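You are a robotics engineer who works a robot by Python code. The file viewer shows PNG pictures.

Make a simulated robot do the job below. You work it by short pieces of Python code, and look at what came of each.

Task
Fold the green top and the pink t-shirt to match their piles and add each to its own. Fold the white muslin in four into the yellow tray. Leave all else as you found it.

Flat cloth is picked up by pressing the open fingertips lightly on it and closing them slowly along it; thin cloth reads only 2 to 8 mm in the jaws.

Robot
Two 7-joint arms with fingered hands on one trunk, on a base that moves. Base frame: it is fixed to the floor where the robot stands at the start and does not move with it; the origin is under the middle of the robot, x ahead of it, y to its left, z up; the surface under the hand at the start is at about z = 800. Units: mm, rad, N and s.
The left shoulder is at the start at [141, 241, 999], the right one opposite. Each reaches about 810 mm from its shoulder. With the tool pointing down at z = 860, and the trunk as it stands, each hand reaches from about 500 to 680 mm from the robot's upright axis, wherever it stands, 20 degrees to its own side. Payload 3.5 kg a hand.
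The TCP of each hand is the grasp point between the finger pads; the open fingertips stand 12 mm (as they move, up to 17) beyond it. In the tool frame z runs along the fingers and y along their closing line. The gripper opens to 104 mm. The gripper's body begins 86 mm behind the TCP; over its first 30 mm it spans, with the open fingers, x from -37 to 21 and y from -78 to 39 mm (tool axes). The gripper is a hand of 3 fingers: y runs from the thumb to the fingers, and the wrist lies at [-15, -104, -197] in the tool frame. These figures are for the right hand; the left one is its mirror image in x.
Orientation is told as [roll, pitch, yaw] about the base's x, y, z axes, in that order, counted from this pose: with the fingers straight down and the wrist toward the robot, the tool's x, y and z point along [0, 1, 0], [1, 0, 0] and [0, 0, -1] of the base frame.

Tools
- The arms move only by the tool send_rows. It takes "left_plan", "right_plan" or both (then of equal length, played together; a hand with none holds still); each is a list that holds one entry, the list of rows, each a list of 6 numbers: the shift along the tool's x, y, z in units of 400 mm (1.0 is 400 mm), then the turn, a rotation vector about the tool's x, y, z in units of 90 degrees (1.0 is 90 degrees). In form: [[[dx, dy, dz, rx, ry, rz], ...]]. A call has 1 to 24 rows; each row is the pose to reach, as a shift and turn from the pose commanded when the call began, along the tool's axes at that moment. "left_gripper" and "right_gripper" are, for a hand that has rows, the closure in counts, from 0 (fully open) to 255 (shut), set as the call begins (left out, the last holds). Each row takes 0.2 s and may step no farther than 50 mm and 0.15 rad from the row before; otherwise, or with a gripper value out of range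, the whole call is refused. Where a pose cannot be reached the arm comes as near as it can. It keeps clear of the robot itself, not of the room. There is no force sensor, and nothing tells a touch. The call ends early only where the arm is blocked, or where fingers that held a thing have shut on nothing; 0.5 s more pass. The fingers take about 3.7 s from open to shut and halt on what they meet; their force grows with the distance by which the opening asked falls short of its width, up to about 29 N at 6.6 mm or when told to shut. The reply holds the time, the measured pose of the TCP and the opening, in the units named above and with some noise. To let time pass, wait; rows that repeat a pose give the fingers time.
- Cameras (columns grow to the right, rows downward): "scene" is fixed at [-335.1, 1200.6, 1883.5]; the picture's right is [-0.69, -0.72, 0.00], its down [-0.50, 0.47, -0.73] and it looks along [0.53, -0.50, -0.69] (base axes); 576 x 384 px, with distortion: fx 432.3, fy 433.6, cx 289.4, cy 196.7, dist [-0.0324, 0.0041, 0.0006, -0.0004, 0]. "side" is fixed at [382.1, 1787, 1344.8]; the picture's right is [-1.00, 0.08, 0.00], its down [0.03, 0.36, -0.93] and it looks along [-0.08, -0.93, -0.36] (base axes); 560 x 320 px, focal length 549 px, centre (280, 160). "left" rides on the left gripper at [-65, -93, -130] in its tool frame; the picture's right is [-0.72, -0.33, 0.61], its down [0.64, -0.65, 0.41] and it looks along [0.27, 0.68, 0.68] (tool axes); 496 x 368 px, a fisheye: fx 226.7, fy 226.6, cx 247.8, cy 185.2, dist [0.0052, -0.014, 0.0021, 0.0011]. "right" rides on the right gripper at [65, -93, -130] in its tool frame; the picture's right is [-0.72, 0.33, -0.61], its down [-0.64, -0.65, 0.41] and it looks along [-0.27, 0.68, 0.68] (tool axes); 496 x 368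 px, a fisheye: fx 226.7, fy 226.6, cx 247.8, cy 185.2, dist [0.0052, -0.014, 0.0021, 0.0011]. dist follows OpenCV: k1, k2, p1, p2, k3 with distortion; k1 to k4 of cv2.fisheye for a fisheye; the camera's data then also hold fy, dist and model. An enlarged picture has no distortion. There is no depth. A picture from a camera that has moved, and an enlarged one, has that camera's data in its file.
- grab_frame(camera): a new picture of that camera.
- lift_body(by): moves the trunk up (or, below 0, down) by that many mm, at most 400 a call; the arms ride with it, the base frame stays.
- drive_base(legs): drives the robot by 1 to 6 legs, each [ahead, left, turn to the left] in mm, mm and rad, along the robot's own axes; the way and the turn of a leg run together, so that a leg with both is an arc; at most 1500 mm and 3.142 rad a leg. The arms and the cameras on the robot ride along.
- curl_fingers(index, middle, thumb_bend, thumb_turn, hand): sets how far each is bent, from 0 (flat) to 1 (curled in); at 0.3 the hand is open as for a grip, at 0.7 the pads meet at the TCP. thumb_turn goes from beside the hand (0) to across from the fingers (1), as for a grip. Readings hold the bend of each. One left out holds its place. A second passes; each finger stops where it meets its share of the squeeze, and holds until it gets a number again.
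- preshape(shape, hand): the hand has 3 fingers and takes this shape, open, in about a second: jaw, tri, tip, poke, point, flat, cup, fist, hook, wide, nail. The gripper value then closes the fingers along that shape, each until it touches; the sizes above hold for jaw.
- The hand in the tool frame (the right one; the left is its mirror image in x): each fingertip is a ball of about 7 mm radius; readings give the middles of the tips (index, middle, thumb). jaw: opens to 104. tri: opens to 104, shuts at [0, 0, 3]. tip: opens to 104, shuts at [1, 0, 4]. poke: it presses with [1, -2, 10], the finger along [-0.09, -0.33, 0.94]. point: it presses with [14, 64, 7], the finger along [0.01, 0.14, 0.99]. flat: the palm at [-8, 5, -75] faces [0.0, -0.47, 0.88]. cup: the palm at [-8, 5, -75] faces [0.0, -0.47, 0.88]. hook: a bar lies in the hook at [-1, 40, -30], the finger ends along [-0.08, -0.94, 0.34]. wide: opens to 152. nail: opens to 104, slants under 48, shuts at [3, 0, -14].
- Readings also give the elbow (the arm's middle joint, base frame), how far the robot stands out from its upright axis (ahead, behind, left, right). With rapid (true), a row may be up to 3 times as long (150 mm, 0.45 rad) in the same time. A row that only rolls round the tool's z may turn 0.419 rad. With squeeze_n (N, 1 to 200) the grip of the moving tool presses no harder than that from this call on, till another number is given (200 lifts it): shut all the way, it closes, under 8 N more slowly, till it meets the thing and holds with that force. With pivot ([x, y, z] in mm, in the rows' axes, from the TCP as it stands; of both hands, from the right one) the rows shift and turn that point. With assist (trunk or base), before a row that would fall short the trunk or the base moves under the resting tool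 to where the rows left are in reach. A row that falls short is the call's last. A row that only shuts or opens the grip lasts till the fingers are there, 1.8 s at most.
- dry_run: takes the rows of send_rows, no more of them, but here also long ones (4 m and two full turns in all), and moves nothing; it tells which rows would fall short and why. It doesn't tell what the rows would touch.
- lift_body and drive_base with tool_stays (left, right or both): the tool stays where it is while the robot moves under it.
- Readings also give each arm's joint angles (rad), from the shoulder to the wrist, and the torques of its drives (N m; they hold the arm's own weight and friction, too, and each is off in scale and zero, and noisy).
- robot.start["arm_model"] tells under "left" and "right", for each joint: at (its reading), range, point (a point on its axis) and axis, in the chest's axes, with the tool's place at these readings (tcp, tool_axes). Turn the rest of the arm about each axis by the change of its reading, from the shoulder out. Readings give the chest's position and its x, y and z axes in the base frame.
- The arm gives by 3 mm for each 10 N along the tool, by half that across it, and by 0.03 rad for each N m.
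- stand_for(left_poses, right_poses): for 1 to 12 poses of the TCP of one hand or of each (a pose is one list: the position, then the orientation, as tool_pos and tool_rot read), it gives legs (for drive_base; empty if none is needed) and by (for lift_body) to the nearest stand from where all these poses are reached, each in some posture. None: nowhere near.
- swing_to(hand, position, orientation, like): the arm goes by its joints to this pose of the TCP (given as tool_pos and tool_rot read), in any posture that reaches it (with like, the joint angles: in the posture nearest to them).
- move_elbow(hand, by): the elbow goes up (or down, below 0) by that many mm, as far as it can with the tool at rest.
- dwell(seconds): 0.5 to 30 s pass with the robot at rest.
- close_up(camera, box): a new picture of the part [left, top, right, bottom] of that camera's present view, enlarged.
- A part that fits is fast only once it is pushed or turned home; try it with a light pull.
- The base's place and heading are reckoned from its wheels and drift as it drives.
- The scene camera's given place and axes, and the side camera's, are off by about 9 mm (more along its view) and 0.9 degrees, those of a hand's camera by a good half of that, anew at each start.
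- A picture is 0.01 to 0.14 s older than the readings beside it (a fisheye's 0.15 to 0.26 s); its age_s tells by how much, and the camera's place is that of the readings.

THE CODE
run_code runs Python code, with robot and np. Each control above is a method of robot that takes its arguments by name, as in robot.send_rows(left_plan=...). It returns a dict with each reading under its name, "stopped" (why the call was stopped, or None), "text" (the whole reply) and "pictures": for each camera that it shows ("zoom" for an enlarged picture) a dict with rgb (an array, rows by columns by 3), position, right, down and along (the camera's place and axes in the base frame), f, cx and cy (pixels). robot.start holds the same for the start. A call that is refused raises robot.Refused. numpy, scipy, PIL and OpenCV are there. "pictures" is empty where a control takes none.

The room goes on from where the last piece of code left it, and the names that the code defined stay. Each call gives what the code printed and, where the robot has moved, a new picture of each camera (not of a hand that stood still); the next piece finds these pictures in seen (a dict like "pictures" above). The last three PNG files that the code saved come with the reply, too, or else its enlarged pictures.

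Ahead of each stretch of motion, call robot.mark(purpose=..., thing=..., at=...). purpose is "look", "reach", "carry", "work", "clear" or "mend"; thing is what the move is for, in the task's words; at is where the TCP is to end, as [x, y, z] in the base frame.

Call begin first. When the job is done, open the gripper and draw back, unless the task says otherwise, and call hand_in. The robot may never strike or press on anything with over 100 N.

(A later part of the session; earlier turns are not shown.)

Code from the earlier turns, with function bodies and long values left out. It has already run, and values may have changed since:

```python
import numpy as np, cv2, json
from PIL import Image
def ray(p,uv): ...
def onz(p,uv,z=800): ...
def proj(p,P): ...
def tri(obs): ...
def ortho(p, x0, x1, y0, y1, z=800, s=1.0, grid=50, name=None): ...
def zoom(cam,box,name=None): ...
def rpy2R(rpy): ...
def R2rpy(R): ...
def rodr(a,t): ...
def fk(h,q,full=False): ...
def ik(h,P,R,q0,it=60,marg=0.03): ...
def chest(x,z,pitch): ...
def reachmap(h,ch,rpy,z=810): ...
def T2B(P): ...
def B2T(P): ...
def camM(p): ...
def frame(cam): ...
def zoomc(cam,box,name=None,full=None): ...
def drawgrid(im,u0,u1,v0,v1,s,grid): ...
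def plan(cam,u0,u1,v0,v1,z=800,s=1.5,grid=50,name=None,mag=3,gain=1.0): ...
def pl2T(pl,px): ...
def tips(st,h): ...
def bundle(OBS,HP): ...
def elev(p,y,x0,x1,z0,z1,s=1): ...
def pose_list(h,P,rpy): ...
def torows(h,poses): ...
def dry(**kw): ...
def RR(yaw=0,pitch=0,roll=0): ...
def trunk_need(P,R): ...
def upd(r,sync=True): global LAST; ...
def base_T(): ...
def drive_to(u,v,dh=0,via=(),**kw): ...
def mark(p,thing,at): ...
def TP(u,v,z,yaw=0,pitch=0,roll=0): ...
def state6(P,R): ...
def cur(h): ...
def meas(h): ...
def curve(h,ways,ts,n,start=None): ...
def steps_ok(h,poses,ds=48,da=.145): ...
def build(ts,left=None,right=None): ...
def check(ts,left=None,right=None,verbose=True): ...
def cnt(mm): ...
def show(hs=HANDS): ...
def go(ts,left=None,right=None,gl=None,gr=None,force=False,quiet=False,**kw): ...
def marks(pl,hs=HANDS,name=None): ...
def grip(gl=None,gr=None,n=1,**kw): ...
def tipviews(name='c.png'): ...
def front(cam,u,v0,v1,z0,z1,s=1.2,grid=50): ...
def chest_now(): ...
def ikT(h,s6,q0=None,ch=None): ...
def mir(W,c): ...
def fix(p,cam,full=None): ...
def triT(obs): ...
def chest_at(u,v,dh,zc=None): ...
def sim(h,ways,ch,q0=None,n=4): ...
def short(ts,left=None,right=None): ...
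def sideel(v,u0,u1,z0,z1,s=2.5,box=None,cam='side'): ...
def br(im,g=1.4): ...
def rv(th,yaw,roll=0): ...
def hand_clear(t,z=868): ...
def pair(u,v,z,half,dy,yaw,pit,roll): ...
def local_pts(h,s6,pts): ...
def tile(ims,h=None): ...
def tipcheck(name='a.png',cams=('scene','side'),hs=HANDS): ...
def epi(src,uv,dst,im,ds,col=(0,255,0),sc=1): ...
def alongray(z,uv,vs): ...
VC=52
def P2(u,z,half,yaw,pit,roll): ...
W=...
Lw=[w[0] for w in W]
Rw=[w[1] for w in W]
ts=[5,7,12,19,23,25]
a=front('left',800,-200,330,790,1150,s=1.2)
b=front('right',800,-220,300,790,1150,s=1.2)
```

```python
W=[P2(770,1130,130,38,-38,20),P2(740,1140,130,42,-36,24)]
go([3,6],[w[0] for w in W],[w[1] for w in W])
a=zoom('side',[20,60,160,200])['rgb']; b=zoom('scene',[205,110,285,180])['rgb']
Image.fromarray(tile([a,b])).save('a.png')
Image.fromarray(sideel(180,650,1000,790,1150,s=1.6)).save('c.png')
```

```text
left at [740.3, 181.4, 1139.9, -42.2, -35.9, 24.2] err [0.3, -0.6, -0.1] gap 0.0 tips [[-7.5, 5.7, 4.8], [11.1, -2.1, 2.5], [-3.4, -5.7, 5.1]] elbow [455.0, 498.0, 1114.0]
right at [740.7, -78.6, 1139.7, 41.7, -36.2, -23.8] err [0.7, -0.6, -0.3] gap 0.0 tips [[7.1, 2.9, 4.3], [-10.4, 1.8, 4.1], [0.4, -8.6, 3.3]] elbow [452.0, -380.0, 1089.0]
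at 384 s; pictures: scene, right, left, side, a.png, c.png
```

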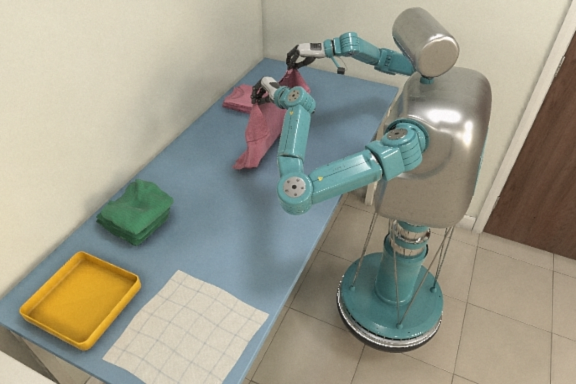

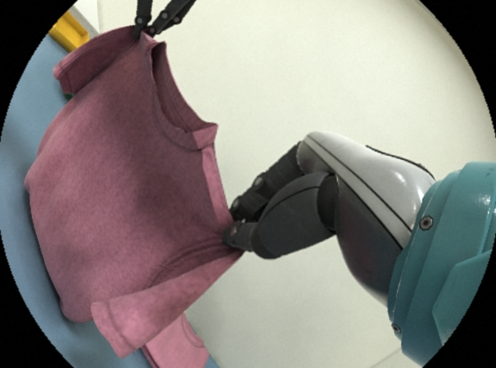

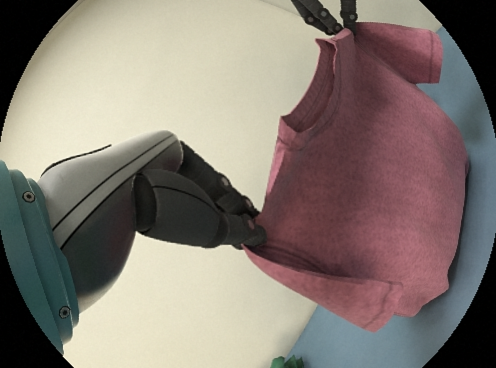

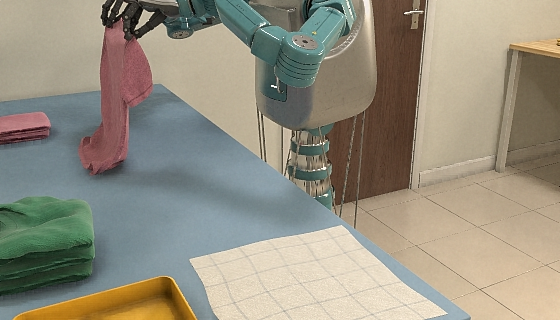

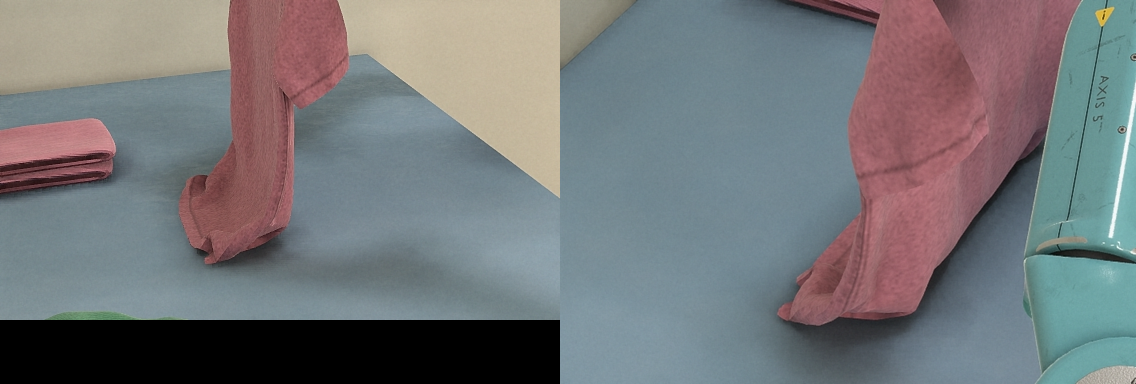

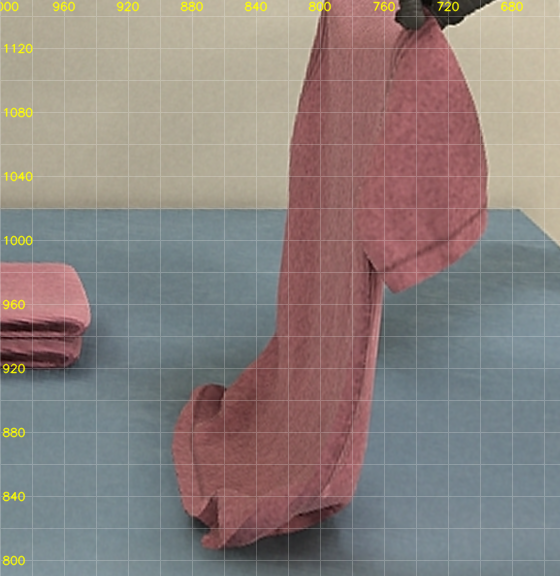

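```python
W=[P2(690,1070,130,42,-38,26),P2(615,965,130,40,-42,28)]
go([3,8],[w[0] for w in W],[w[1] for w in W])
a=zoom('side',[50,80,230,230])['rgb']; b=zoom('scene',[215,95,335,205])['rgb']
Image.fromarray(tile([a,b])).save('a.png')
```

```text
rows 8 ['left hand would fall short: row 6, 7, 8 (row 6: joint 4 at its end (1 is at the shoulder); short by 32.0 mm and 0.017 rad; the last pose is in reach with the trunk moved by 50.0 mm; with assist the robot looks for a place from which the rows are in reach)']
Traceback (most recent call last):
  File "code119", line 2, in <module>
    go([3,8],[w[0] for w in W],[w[1] for w in W])
    ~~^^^^^^^^^^^^^^^^^^^^^^^^^^^^^^^^^^^^^^^^^^^
  File "code16", line 40, in go
    check(ts,left,right); raise RuntimeError('out of reach, not moved')
                          ^^^^^^^^^^^^^^^^^^^^^^^^^^^^^^^^^^^^^^^^^^^^^
RuntimeError: out of reach, not moved
at 384 s; pictures: scene, side
```

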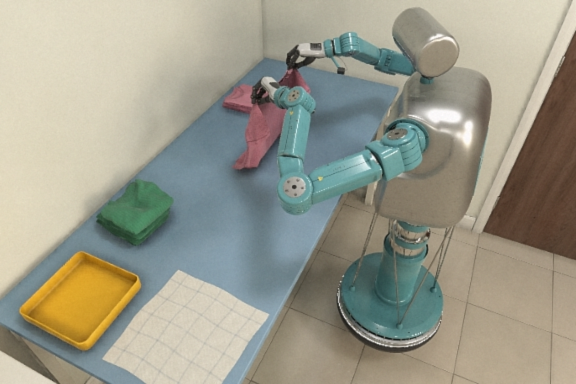

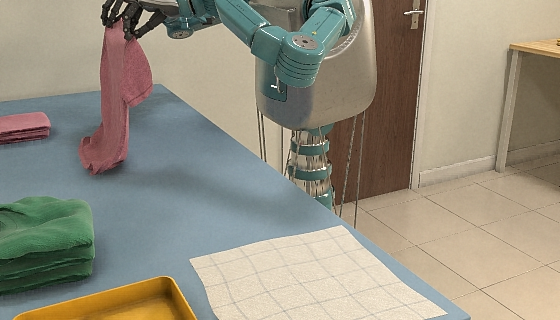

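```python
for W in ([P2(700,1050,130,42,-36,24),P2(635,940,130,40,-38,25),P2(560,865,130,30,-45,16),P2(518,838,130,20,-52,8)],
          [P2(700,1050,130,42,-32,24),P2(630,945,130,40,-33,25),P2(555,865,130,30,-43,16),P2(518,838,130,20,-52,8)]):
    print(check([3,7,12,16],[w[0] for w in W],[w[1] for w in W]))
    print(sim('left',[w[0] for w in W],chest_at(*base_T()[:2])) if False else '')
```

```text
rows 16 OK
True

rows 16 OK
True
at 384 s; pictures: scene, side
```

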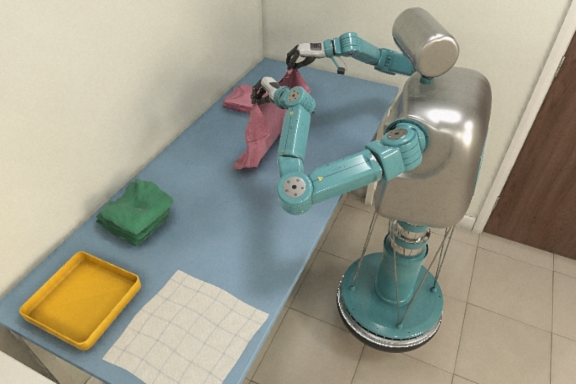

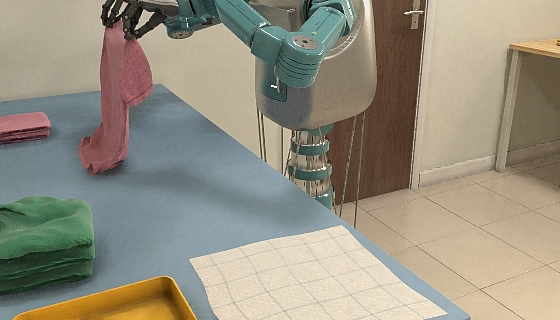

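```python
W=[P2(700,1050,130,42,-32,24),P2(615,930,130,40,-35,24)]
go([3,8],[w[0] for w in W],[w[1] for w in W])
a=zoom('side',[50,80,230,230])['rgb']; b=zoom('scene',[215,95,335,205])['rgb']
Image.fromarray(tile([a,b])).save('a.png')
```

```text
left at [614.4, 181.8, 930.3, -40.0, -34.9, 24.0] err [-0.6, -0.2, 0.3] gap 0.0 tips [[-7.5, 5.7, 4.8], [11.1, -2.1, 2.5], [-3.4, -5.7, 5.1]] elbow [341.0, 521.0, 1011.0]
right at [614.4, -78.1, 929.9, 40.0, -34.9, -23.8] err [-0.6, -0.1, -0.1] gap 0.0 tips [[7.1, 2.9, 4.3], [-10.4, 1.8, 4.1], [0.4, -8.6, 3.3]] elbow [316.0, -407.0, 991.0]
at 386 s; pictures: scene, right, left, side, a.png
```

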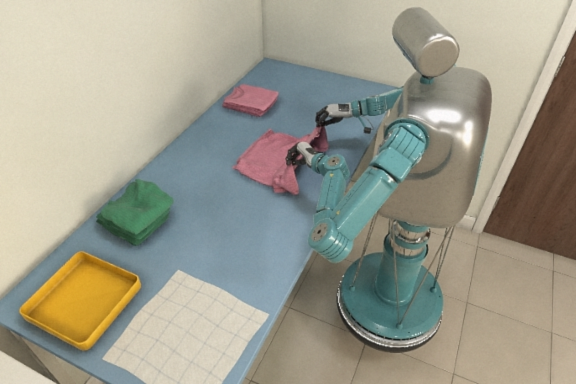

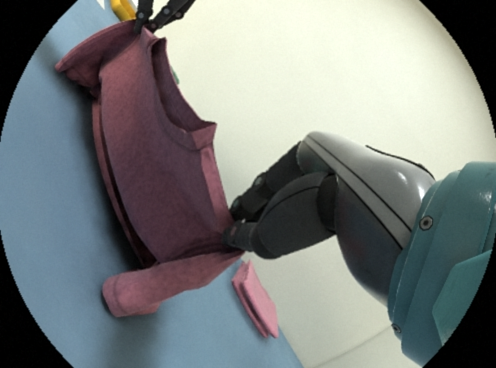

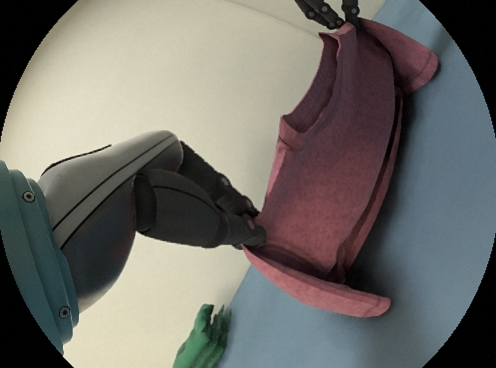

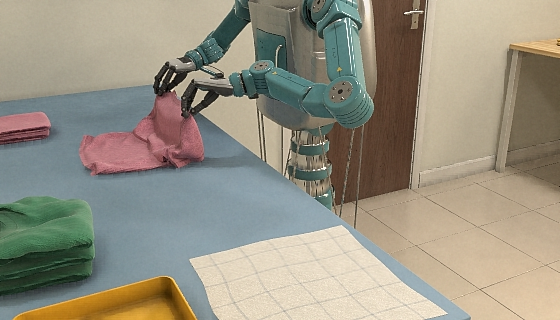

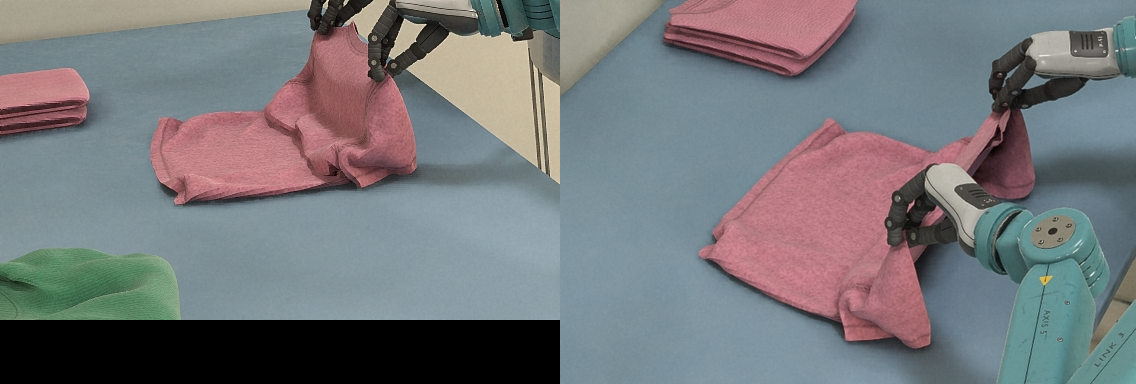

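```python
W=[P2(550,900,130,36,-36,20),P2(508,858,131,26,-44,12),P2(497,834,131,18,-52,6)]
if check([4,8,11],[w[0] for w in W],[w[1] for w in W]):
    go([4,8,11],[w[0] for w in W],[w[1] for w in W])
    a=zoom('side',[70,90,270,230])['rgb']; b=zoom('scene',[225,105,355,215])['rgb']
    Image.fromarray(tile([a,b])).save('a.png')
```

```text
rows 11 ['left hand would fall short: row 3, 4, 5 (row 3: joint 4 at its end (1 is at the shoulder); short by 21.0 mm and 0.017 rad; another posture of the arm reaches the last pose; with assist the robot looks for a place from which the rows are in reach)', 'right hand would fall short: row 3, 4 (row 3: joint 4 at its end (1 is at the shoulder); short by 9.0 mm and 0.0 rad; another posture of the arm reaches the last pose; with assist the robot looks for a place from which the rows are in reach)']
at 387 s; pictures: scene, side
```

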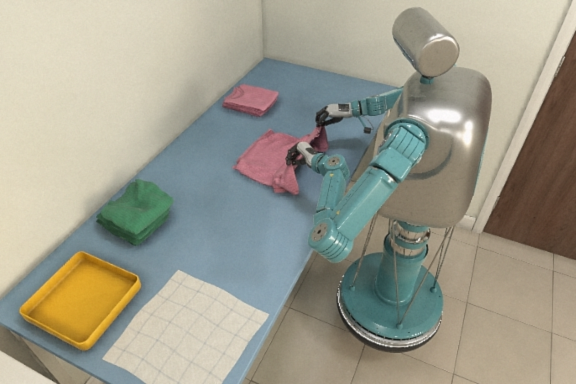

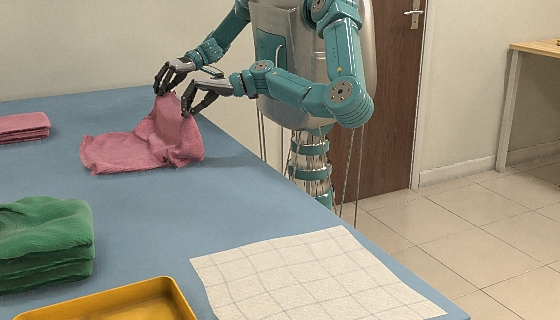

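```python
cands=[[P2(560,890,130,36,-46,18),P2(512,855,131,26,-50,12),P2(497,834,131,18,-52,6)],
       [P2(565,880,130,36,-44,18),P2(512,850,131,26,-50,12),P2(497,834,131,18,-52,6)],
       [P2(565,870,130,36,-44,18),P2(515,845,131,26,-50,12),P2(497,834,131,18,-52,6)]]
for W in cands:
    if check([4,8,11],[w[0] for w in W],[w[1] for w in W]):
        print(W[0]); print(local_pts('right',W[-1][1],[[65,-93,-130],[-15,-104,-197],[0,-50,-45],[0,-68,-90]]))
        go([4,8,11],[w[0] for w in W],[w[1] for w in W])
        a=zoom('side',[70,90,270,230])['rgb']; b=zoom('scene',[225,105,355,215])['rgb']
        Image.fromarray(tile([a,b])).save('a.png')
        break
```

```text
rows 11 OK
([np.float64(560.0), np.float64(182.0), 890, -36, -46, 18], [np.float64(560.0), np.float64(-78.0), 890, 36, -46, -18])
[[ 326.6  -52.1  836.1]
 [ 286.3 -141.5  873.6]
 [ 432.7  -94.9  822.2]
 [ 387.2 -104.8  835.5]]
left at [496.7, 183.3, 834.1, -17.9, -51.8, 5.9] err [-0.3, 0.3, 0.1] gap 0.0 tips [[-7.5, 5.7, 4.8], [11.1, -2.1, 2.5], [-1.9, -5.6, 5.3]] elbow [220.0, 501.0, 967.0]
right at [496.8, -79.5, 833.5, 18.0, -51.8, -6.0] err [-0.2, -0.5, -0.5] gap 0.0 tips [[7.1, 2.9, 4.3], [-10.4, 1.8, 4.1], [0.4, -8.6, 3.3]] elbow [167.0, -380.0, 962.0]
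at 390 s; pictures: scene, right, left, side, a.png
```

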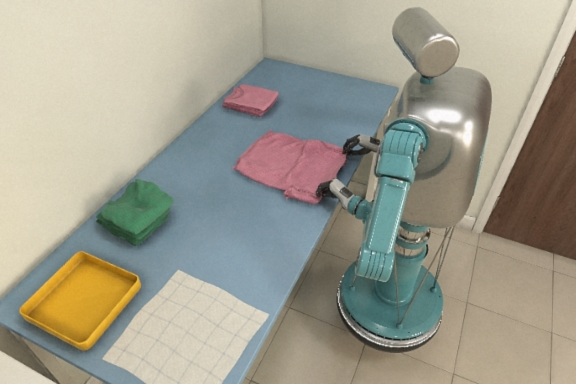

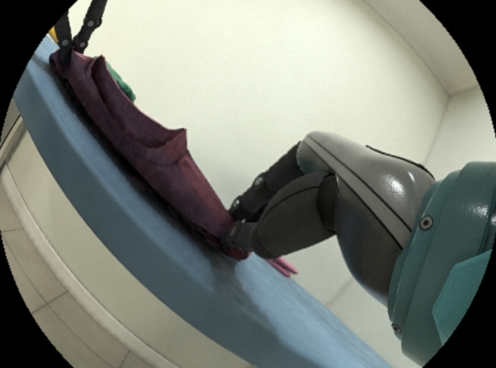

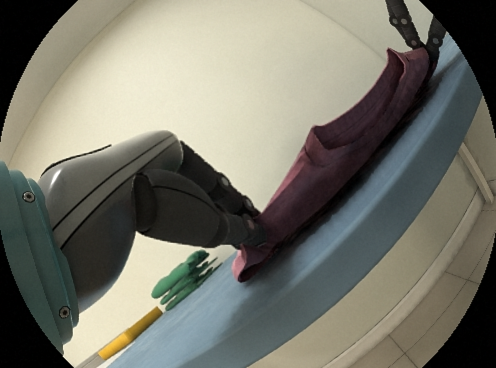

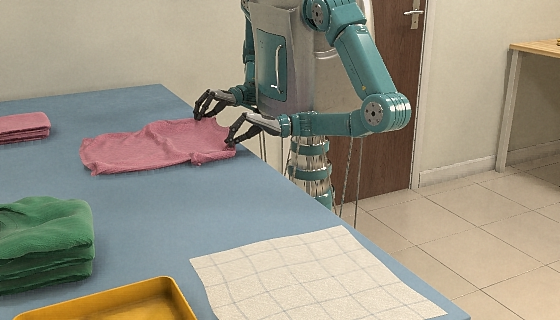

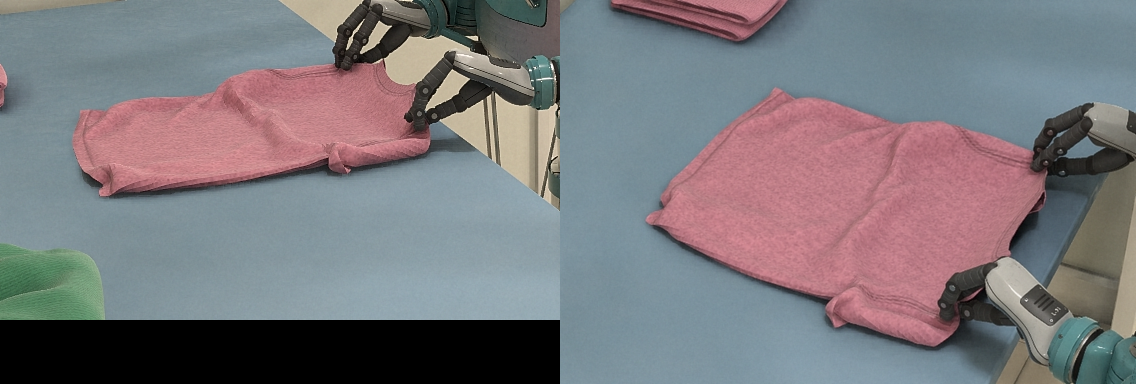

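```python
pl=plan('scene',420,930,-200,330,z=806,s=1.6,mag=4,name='a.png',gain=1.2)
a=br(zoom('left',[215,10,455,300])['rgb'],1.6); b=br(zoom('right',[30,30,270,290])['rgb'],1.6)
Image.fromarray(tile([a,b])).save('b.png')
```

```text
at 390 s; pictures: a.png, b.png
```

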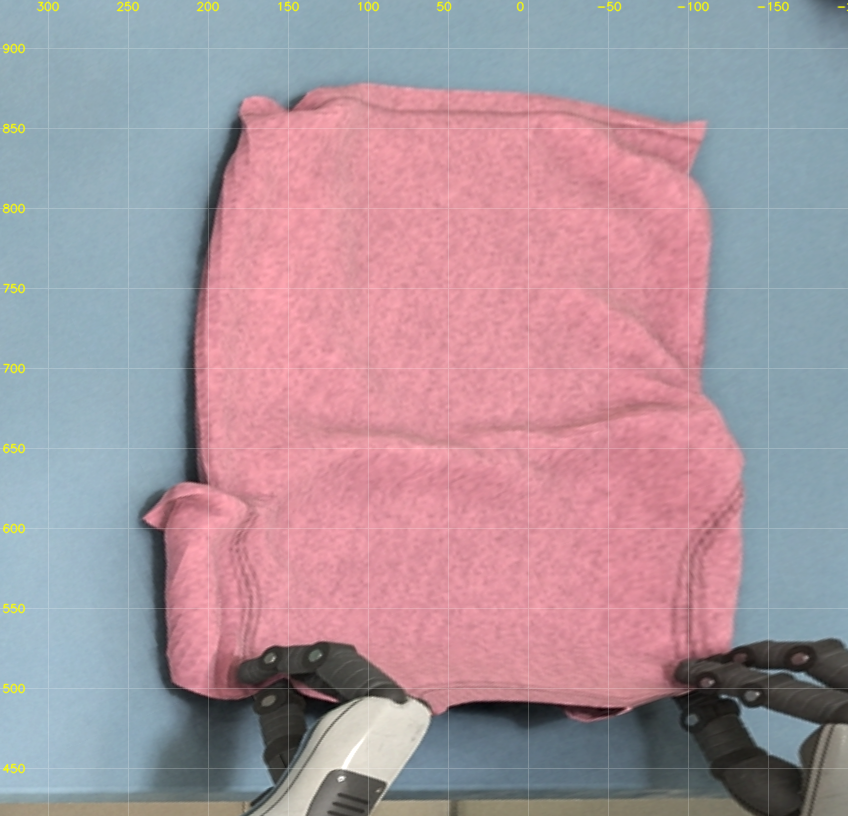

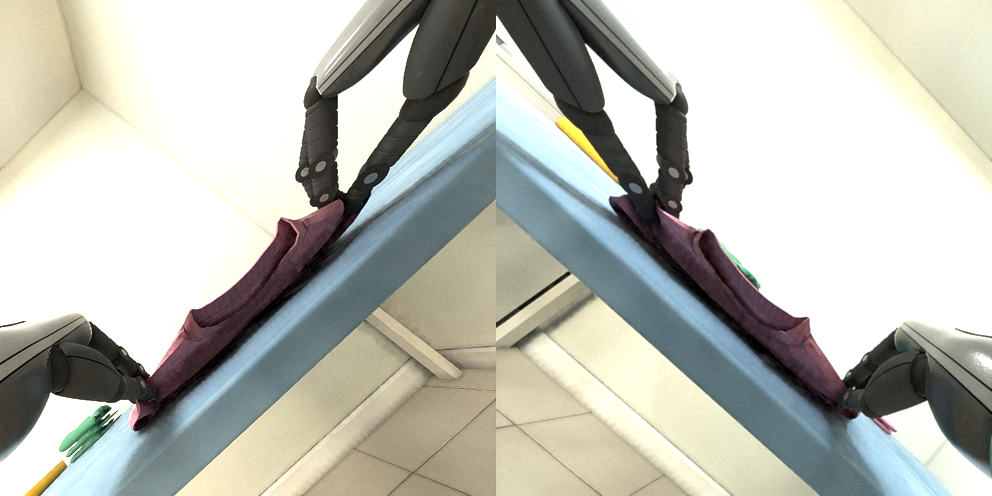

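```python
Lw=[[503,150,834,-25,-50,8],[510,95,834,-32,-48,8],[512,58,832,-36,-46,8]]
Rw=[[530,-98,865,40,-52,-8],[570,-128,935,58,-50,-12],[585,-152,968,62,-48,-15]]
for a,b in zip(Lw,Rw): print(np.linalg.norm(np.array(a[:3])-b[:3]))
print(check([3,7,10],Lw,Rw))
for w in Lw: print(local_pts('left',w,[[-65,-93,-130],[15,-104,-197],[0,-50,-45],[0,-68,-90]]))
```

```text
251.38416815702615
252.05158202241066
260.624250598443
rows 11 OK
True
[[330.9 139.3 839.7]
 [300.2 230.7 881.1]
 [440.3 172.3 824.3]
 [396.2 186.  839.2]]
[[338.1 105.2 845. ]
 [320.1 198.9 888.6]
 [450.2 125.  826.7]
 [408.6 143.6 843.1]]
[[341.6  79.9 848.2]
 [331.4 173.7 894.2]
 [454.3  92.2 827. ]
 [414.6 113.3 845. ]]
at 390 s; pictures: scene, side
```

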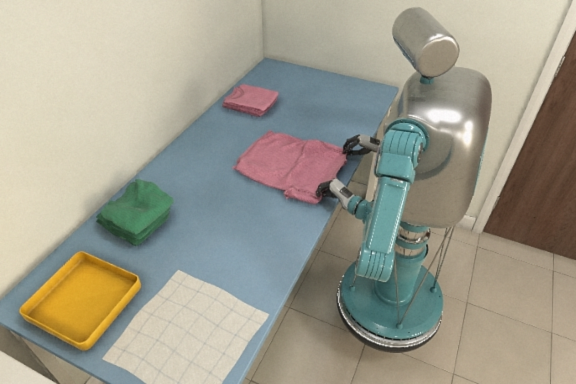

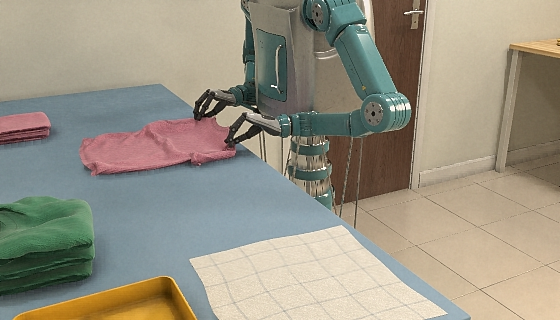

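```python
Lw=[[508,160,862,-25,-50,10],[514,100,860,-32,-48,10],[512,58,834,-36,-46,8]]
Rw=[[530,-95,885,40,-54,-8],[570,-135,945,58,-50,-12],[585,-152,968,62,-48,-15]]
if check([3,7,10],Lw,Rw):
    mark('mend','pink t-shirt',[585,-152,968])
    go([3,7,10],Lw,Rw)
    pl=plan('scene',420,930,-250,330,z=806,s=1.4,mag=4,name='a.png',gain=1.2)
    a=zoom('side',[70,70,270,220])['rgb']; Image.fromarray(a).save('b.png')
```

```text
rows 11 OK
left at [511.2, 57.8, 834.5, -36.0, -46.1, 8.0] err [-0.8, -0.2, 0.5] gap 0.0 tips [[-7.5, 5.7, 4.8], [11.1, -2.1, 2.5], [-3.3, -5.4, 5.2]] elbow [262.0, 444.0, 923.0]
right at [585.4, -151.9, 967.2, 61.6, -48.0, -14.8] err [0.4, 0.1, -0.8] gap 0.0 tips [[7.1, 2.3, 4.1], [-10.4, 1.8, 4.1], [-1.1, -9.3, 2.7]] elbow [275.0, -487.0, 1162.0]
at 394 s; pictures: scene, right, left, side, a.png, b.png
```

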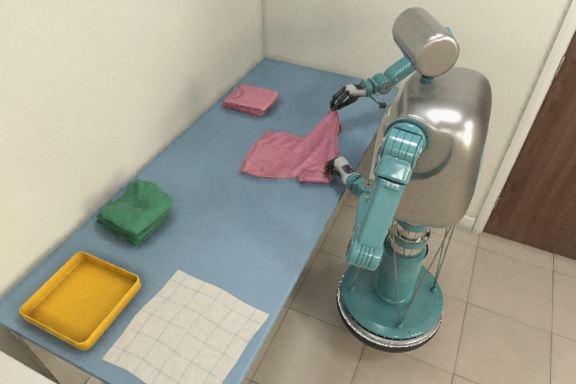

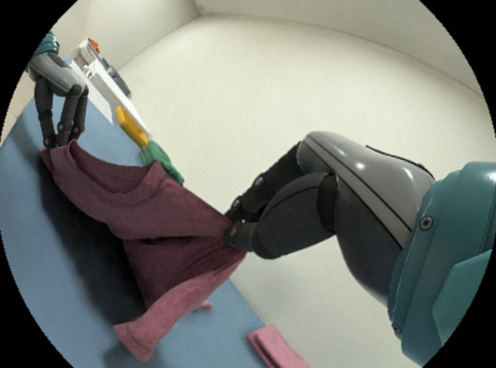

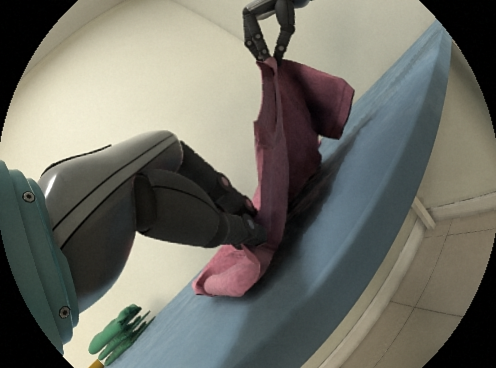

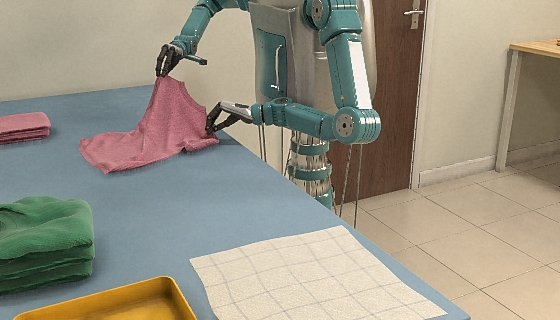

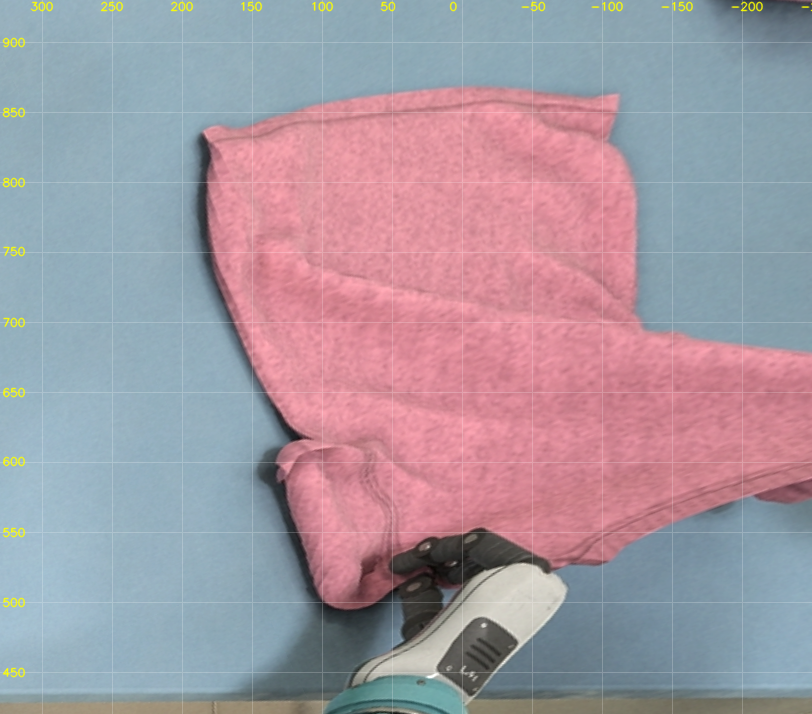

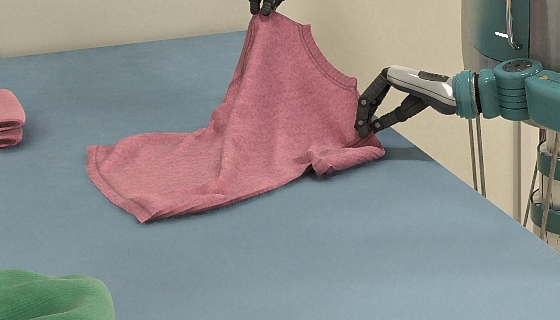

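```python
zs=zoomc('scene',[290,152,350,192]); zd=zoomc('side',[165,122,235,162]); zl=zoomc('left',[180,220,280,320])
Image.fromarray(tile([br(zs['rgb'],1.15),br(zd['rgb'],1.15)])).save('a.png'); Image.fromarray(br(zl['rgb'],1.3)).save('b.png')
print(zs['rgb'].shape,zd['rgb'].shape,zl['rgb'].shape)
```

```text
(384, 576, 3) (320, 560, 3) (496, 496, 3)
at 394 s; pictures: a.png, b.png
```

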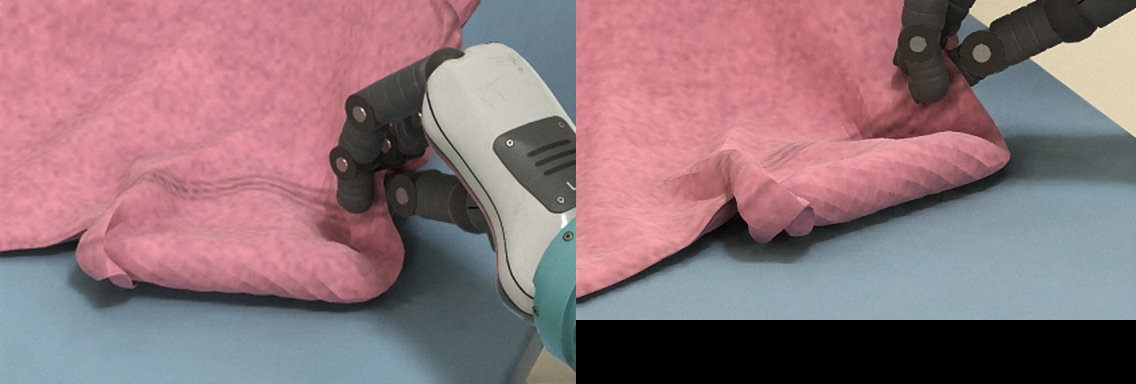

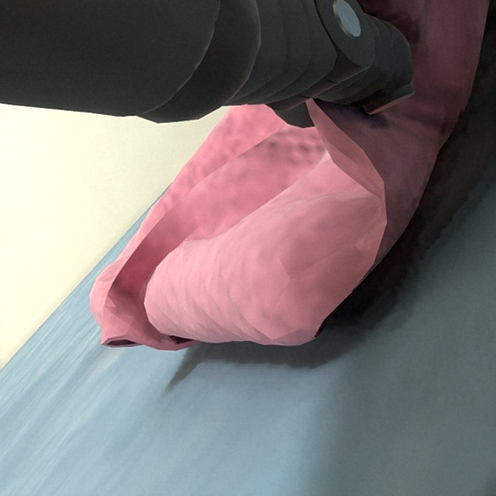

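```python
Rw=[[578,-118,948,58,-48,-15],[555,-50,912,50,-47,-14],[528,25,858,42,-46,-12],[520,72,830,38,-46,-8]]
Lw=[[522,112,862,-40,-49,10],[548,195,925,-52,-50,12],[570,252,960,-60,-49,15],[575,282,972,-62,-48,15]]
for a,b in zip(Lw,Rw): print(round(np.linalg.norm(np.array(a[:3])-b[:3])))
ts=[3,7,11,14]
if check(ts,Lw,Rw):
    mark('mend','pink t-shirt',[520,72,830])
    go(ts,Lw,Rw)
    pl=plan('scene',420,930,-200,380,z=806,s=1.4,mag=4,name='a.png',gain=1.2)
    a=zoom('side',[70,70,270,220])['rgb']; Image.fromarray(a).save('b.png')
```

```text
252
245
252
259
rows 14 OK
left at [574.5, 281.8, 971.8, -62.1, -48.0, 15.2] err [-0.5, -0.2, -0.2] gap 0.0 tips [[-7.5, 5.7, 4.8], [11.1, -2.1, 2.5], [-3.3, -5.4, 5.2]] elbow [285.0, 593.0, 1211.0]
right at [520.1, 72.3, 829.9, 38.1, -46.1, -8.0] err [0.1, 0.3, -0.1] gap 0.0 tips [[7.1, 2.3, 4.1], [-10.4, 1.8, 4.1], [-1.1, -9.3, 2.7]] elbow [401.0, -315.0, 963.0]
at 398 s; pictures: scene, right, left, side, a.png, b.png
```

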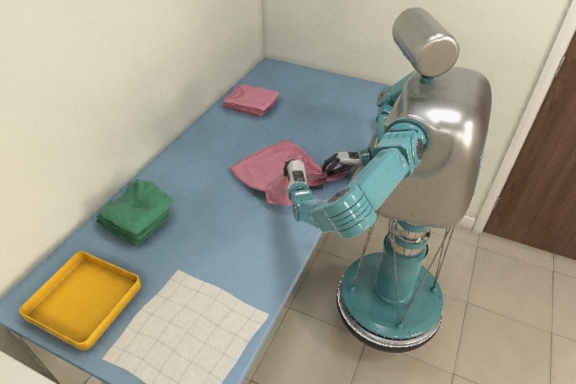

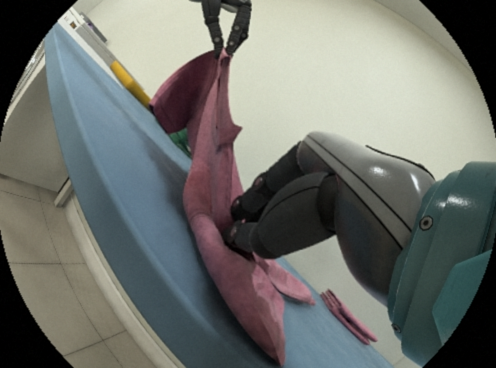

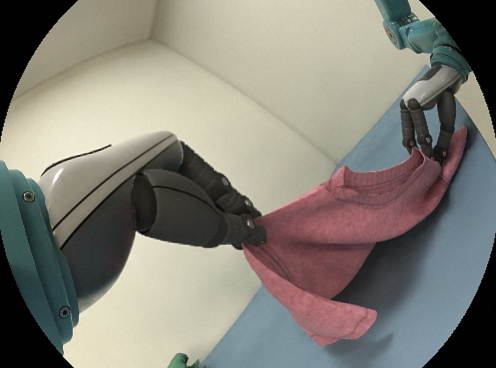

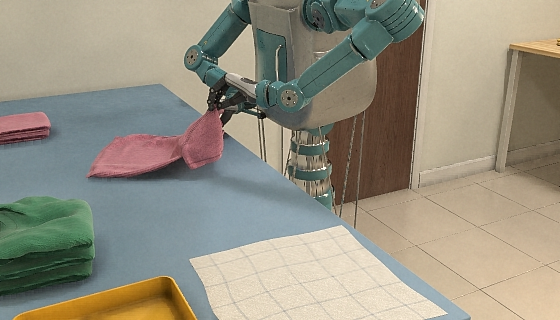

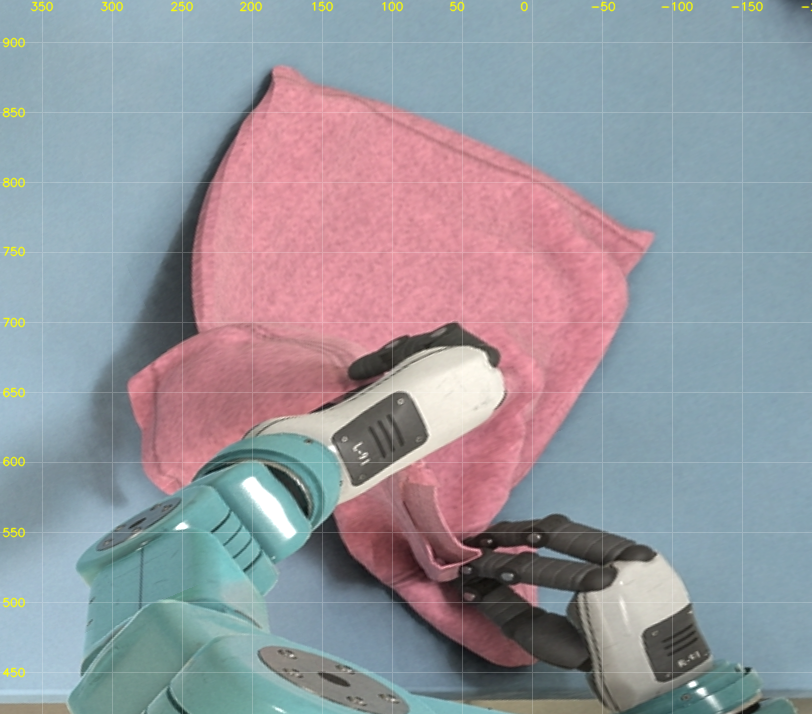

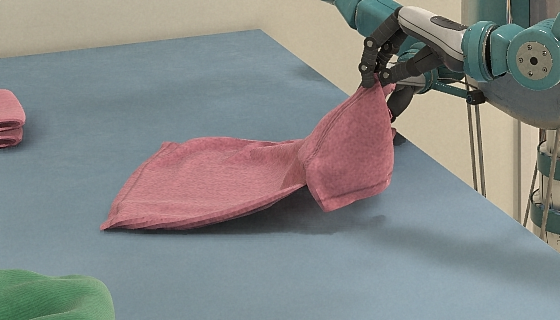

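```python
zl=zoomc('left',[350,90,490,230]); zr=zoomc('right',[170,190,348,368]); zs=zoomc('scene',[300,140,372,188])
Image.fromarray(tile([br(zl['rgb'],1.3),br(zr['rgb'],1.3)])).save('a.png'); Image.fromarray(br(zs['rgb'],1.2)).save('b.png')
pl=plan('right',420,700,-150,200,z=810,s=2.2,mag=1,gain=1.3); p2=plan('left',420,700,-150,200,z=810,s=2.2,mag=1,gain=1.3)
Image.fromarray(tile([pl['im'],p2['im']])).save('c.png')
```

```text
at 399 s; pictures: a.png, b.png, c.png
```

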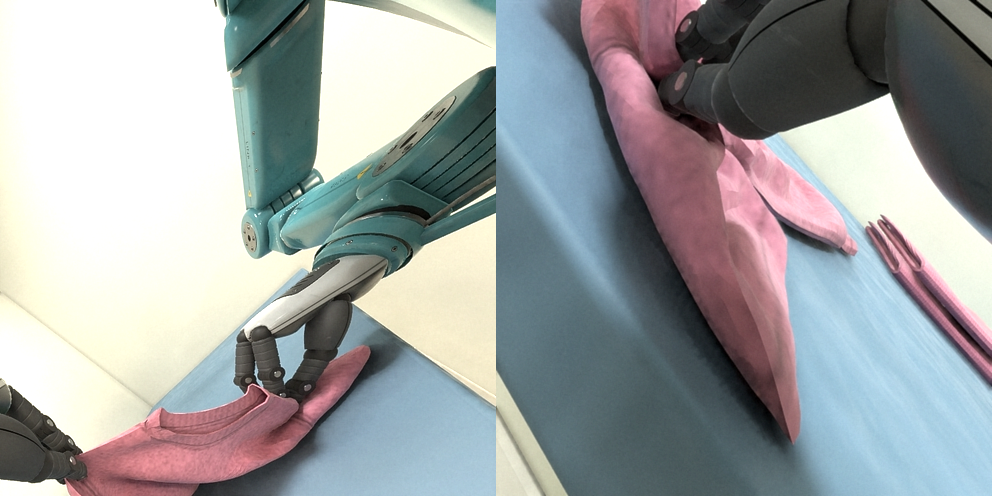

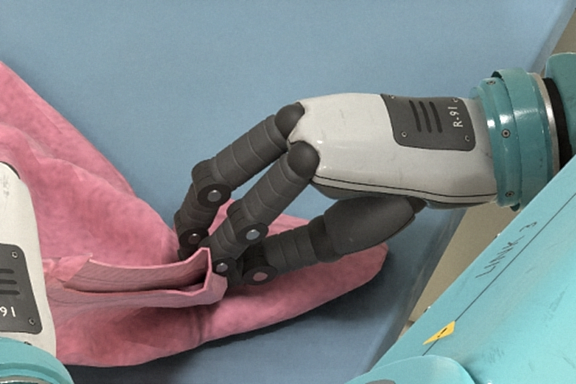

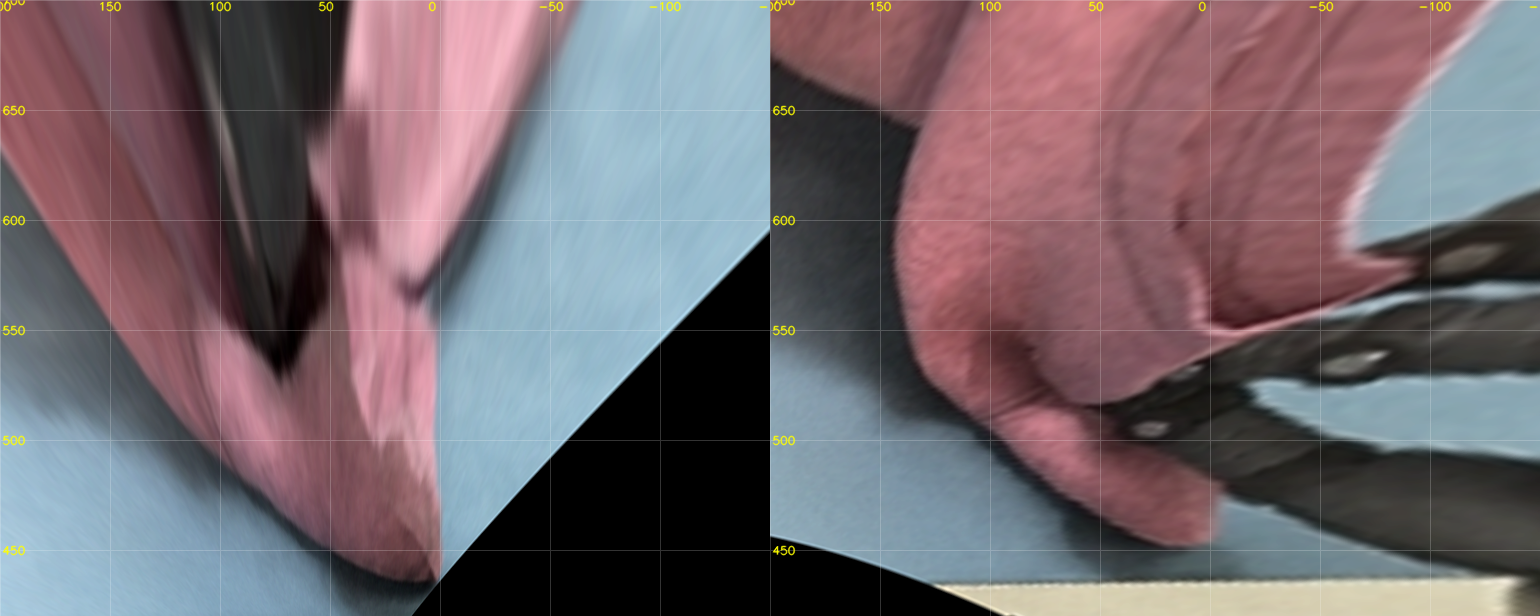

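```python
for Rw in ([[495,72,828,48,-42,-8],[472,72,828,58,-40,-8]],[[500,72,828,48,-42,-8],[482,72,828,58,-40,-8]]):
    print(check([2,4],None,Rw))
    print(np.linalg.norm(np.array(Rw[-1][:3])-[575,282,972]))
    print(local_pts('right',Rw[-1],[[65,-93,-130],[-15,-104,-197],[0,-50,-45],[0,-68,-90]]))
zs=zoomc('scene',[255,125,315,165]); zd=zoomc('side',[105,108,175,148])
Image.fromarray(tile([br(zs['rgb'],1.15),br(zd['rgb'],1.15)])).save('a.png')
```

```text
rows 4 OK
True
274.6725322998279
[[323.5 -10.  859.9]
 [352.  -96.4 912.2]
 [431.2  18.5 830. ]
 [403.4 -14.1 852.6]]
rows 4 OK
True
271.08116865617944
[[333.5 -10.  859.9]
 [362.  -96.4 912.2]
 [441.2  18.5 830. ]
 [413.4 -14.1 852.6]]
at 399 s; pictures: scene, side, a.png
```

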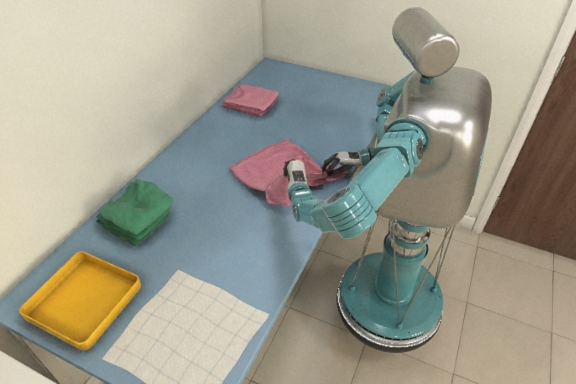

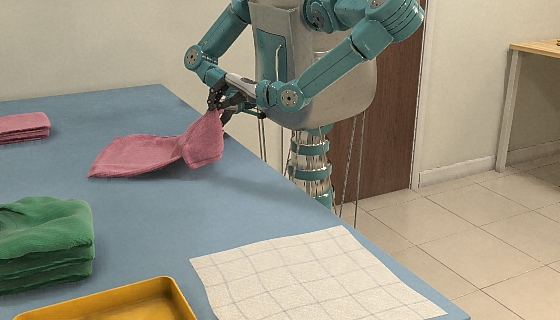

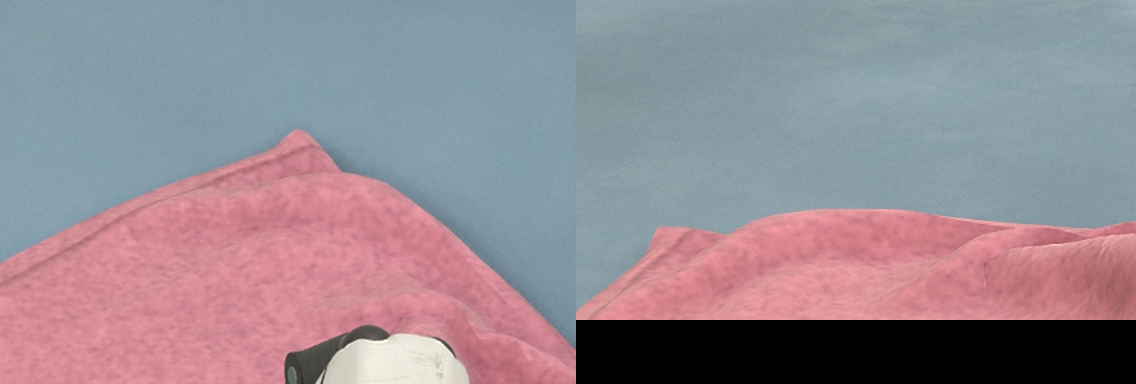

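```python
mark('work','pink t-shirt',[475,75,828])
go([2,4],[[570,277,967],[565,272,962]],[[497,73,828,48,-42,-8],[475,75,828,58,-38,-8]],quiet=True)
mark('clear','pink t-shirt',[500,10,910])
grip(None,34)
Rw=[[468,68,850,60,-34,-8],[490,30,900,66,-28,-10],[570,-50,920,75,-18,-18]]
print(check([2,5,9],None,Rw))
go([2,5,9],None,Rw,gr=40)
pl=plan('scene',400,930,-200,380,z=806,s=1.4,mag=4,name='a.png',gain=1.2)
```

```text
t 401.6 stopped None
right at [474.9, 74.7, 828.8, 58.3, -38.0, -8.3] err [-0.1, -0.3, 0.8] gap 35.0 tips [[6.1, 24.2, 4.2], [-10.9, 23.7, 3.9], [-0.3, -23.8, 1.4]] elbow [423.0, -349.0, 1006.0]
rows 9 ['right hand would fall short: row 5 (row 5: joint 4 at its end (1 is at the shoulder); short by 6.0 mm and 0.017 rad; another posture of the arm reaches the last pose; with assist the robot looks for a place from which the rows are in reach)']
False
rows 9 ['right hand would fall short: row 5 (row 5: joint 4 at its end (1 is at the shoulder); short by 6.0 mm and 0.017 rad; another posture of the arm reaches the last pose; with assist the robot looks for a place from which the rows are in reach)']
Traceback (most recent call last):
  File "code131", line 7, in <module>
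    go([2,5,9],None,Rw,gr=40)
    ~~^^^^^^^^^^^^^^^^^^^^^^^
  File "code16", line 40, in go
    check(ts,left,right); raise RuntimeError('out of reach, not moved')
                          ^^^^^^^^^^^^^^^^^^^^^^^^^^^^^^^^^^^^^^^^^^^^^
RuntimeError: out of reach, not moved
at 402 s; pictures: scene, right, left, side
```

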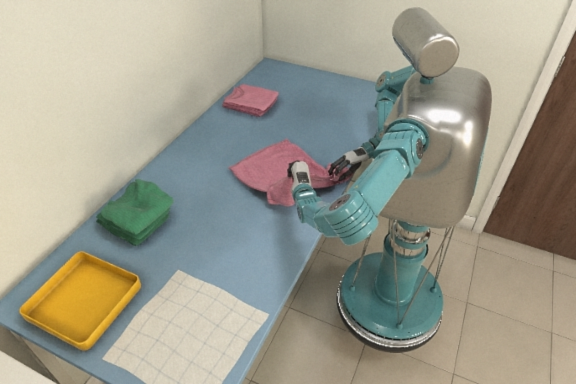

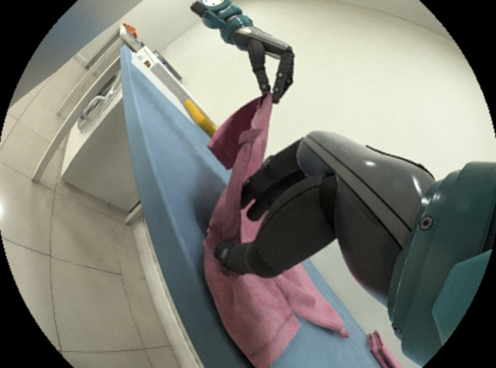

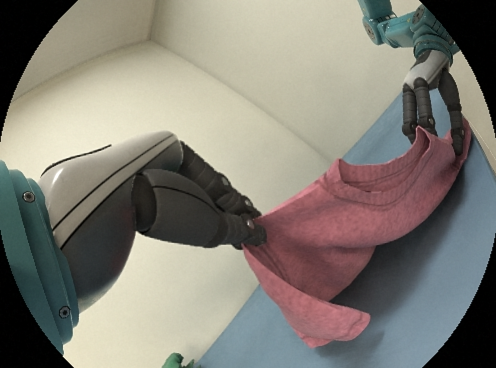

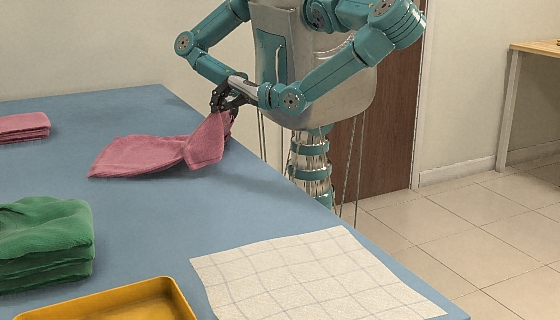

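```python
Rw=[[472,66,852,60,-38,-8],[500,30,878,66,-34,-10],[600,-45,890,70,-20,-15],[742,-80,862,65,-8,-15]]
ts=[2,4,8,13]
if check(ts,None,Rw):
    mark('reach','pink t-shirt',[747,-73,813])
    go(ts,None,Rw,gr=40)
    pl=plan('scene',400,930,-200,380,z=806,s=1.4,mag=4,name='a.png',gain=1.2)
    p2=plan('right',660,840,-150,30,z=805,s=3.5,mag=2,grid=20,name='b.png',gain=1.1)
```

```text
rows 13 OK
right at [742.4, -80.1, 862.2, 64.9, -8.1, -15.2] err [0.4, -0.1, 0.2] gap 40.0 tips [[6.3, 26.9, 3.7], [-11.1, 27.2, 3.3], [0.5, -28.3, 3.2]] elbow [504.0, -330.0, 1226.0]
at 406 s; pictures: scene, right, side, a.png, b.png
```

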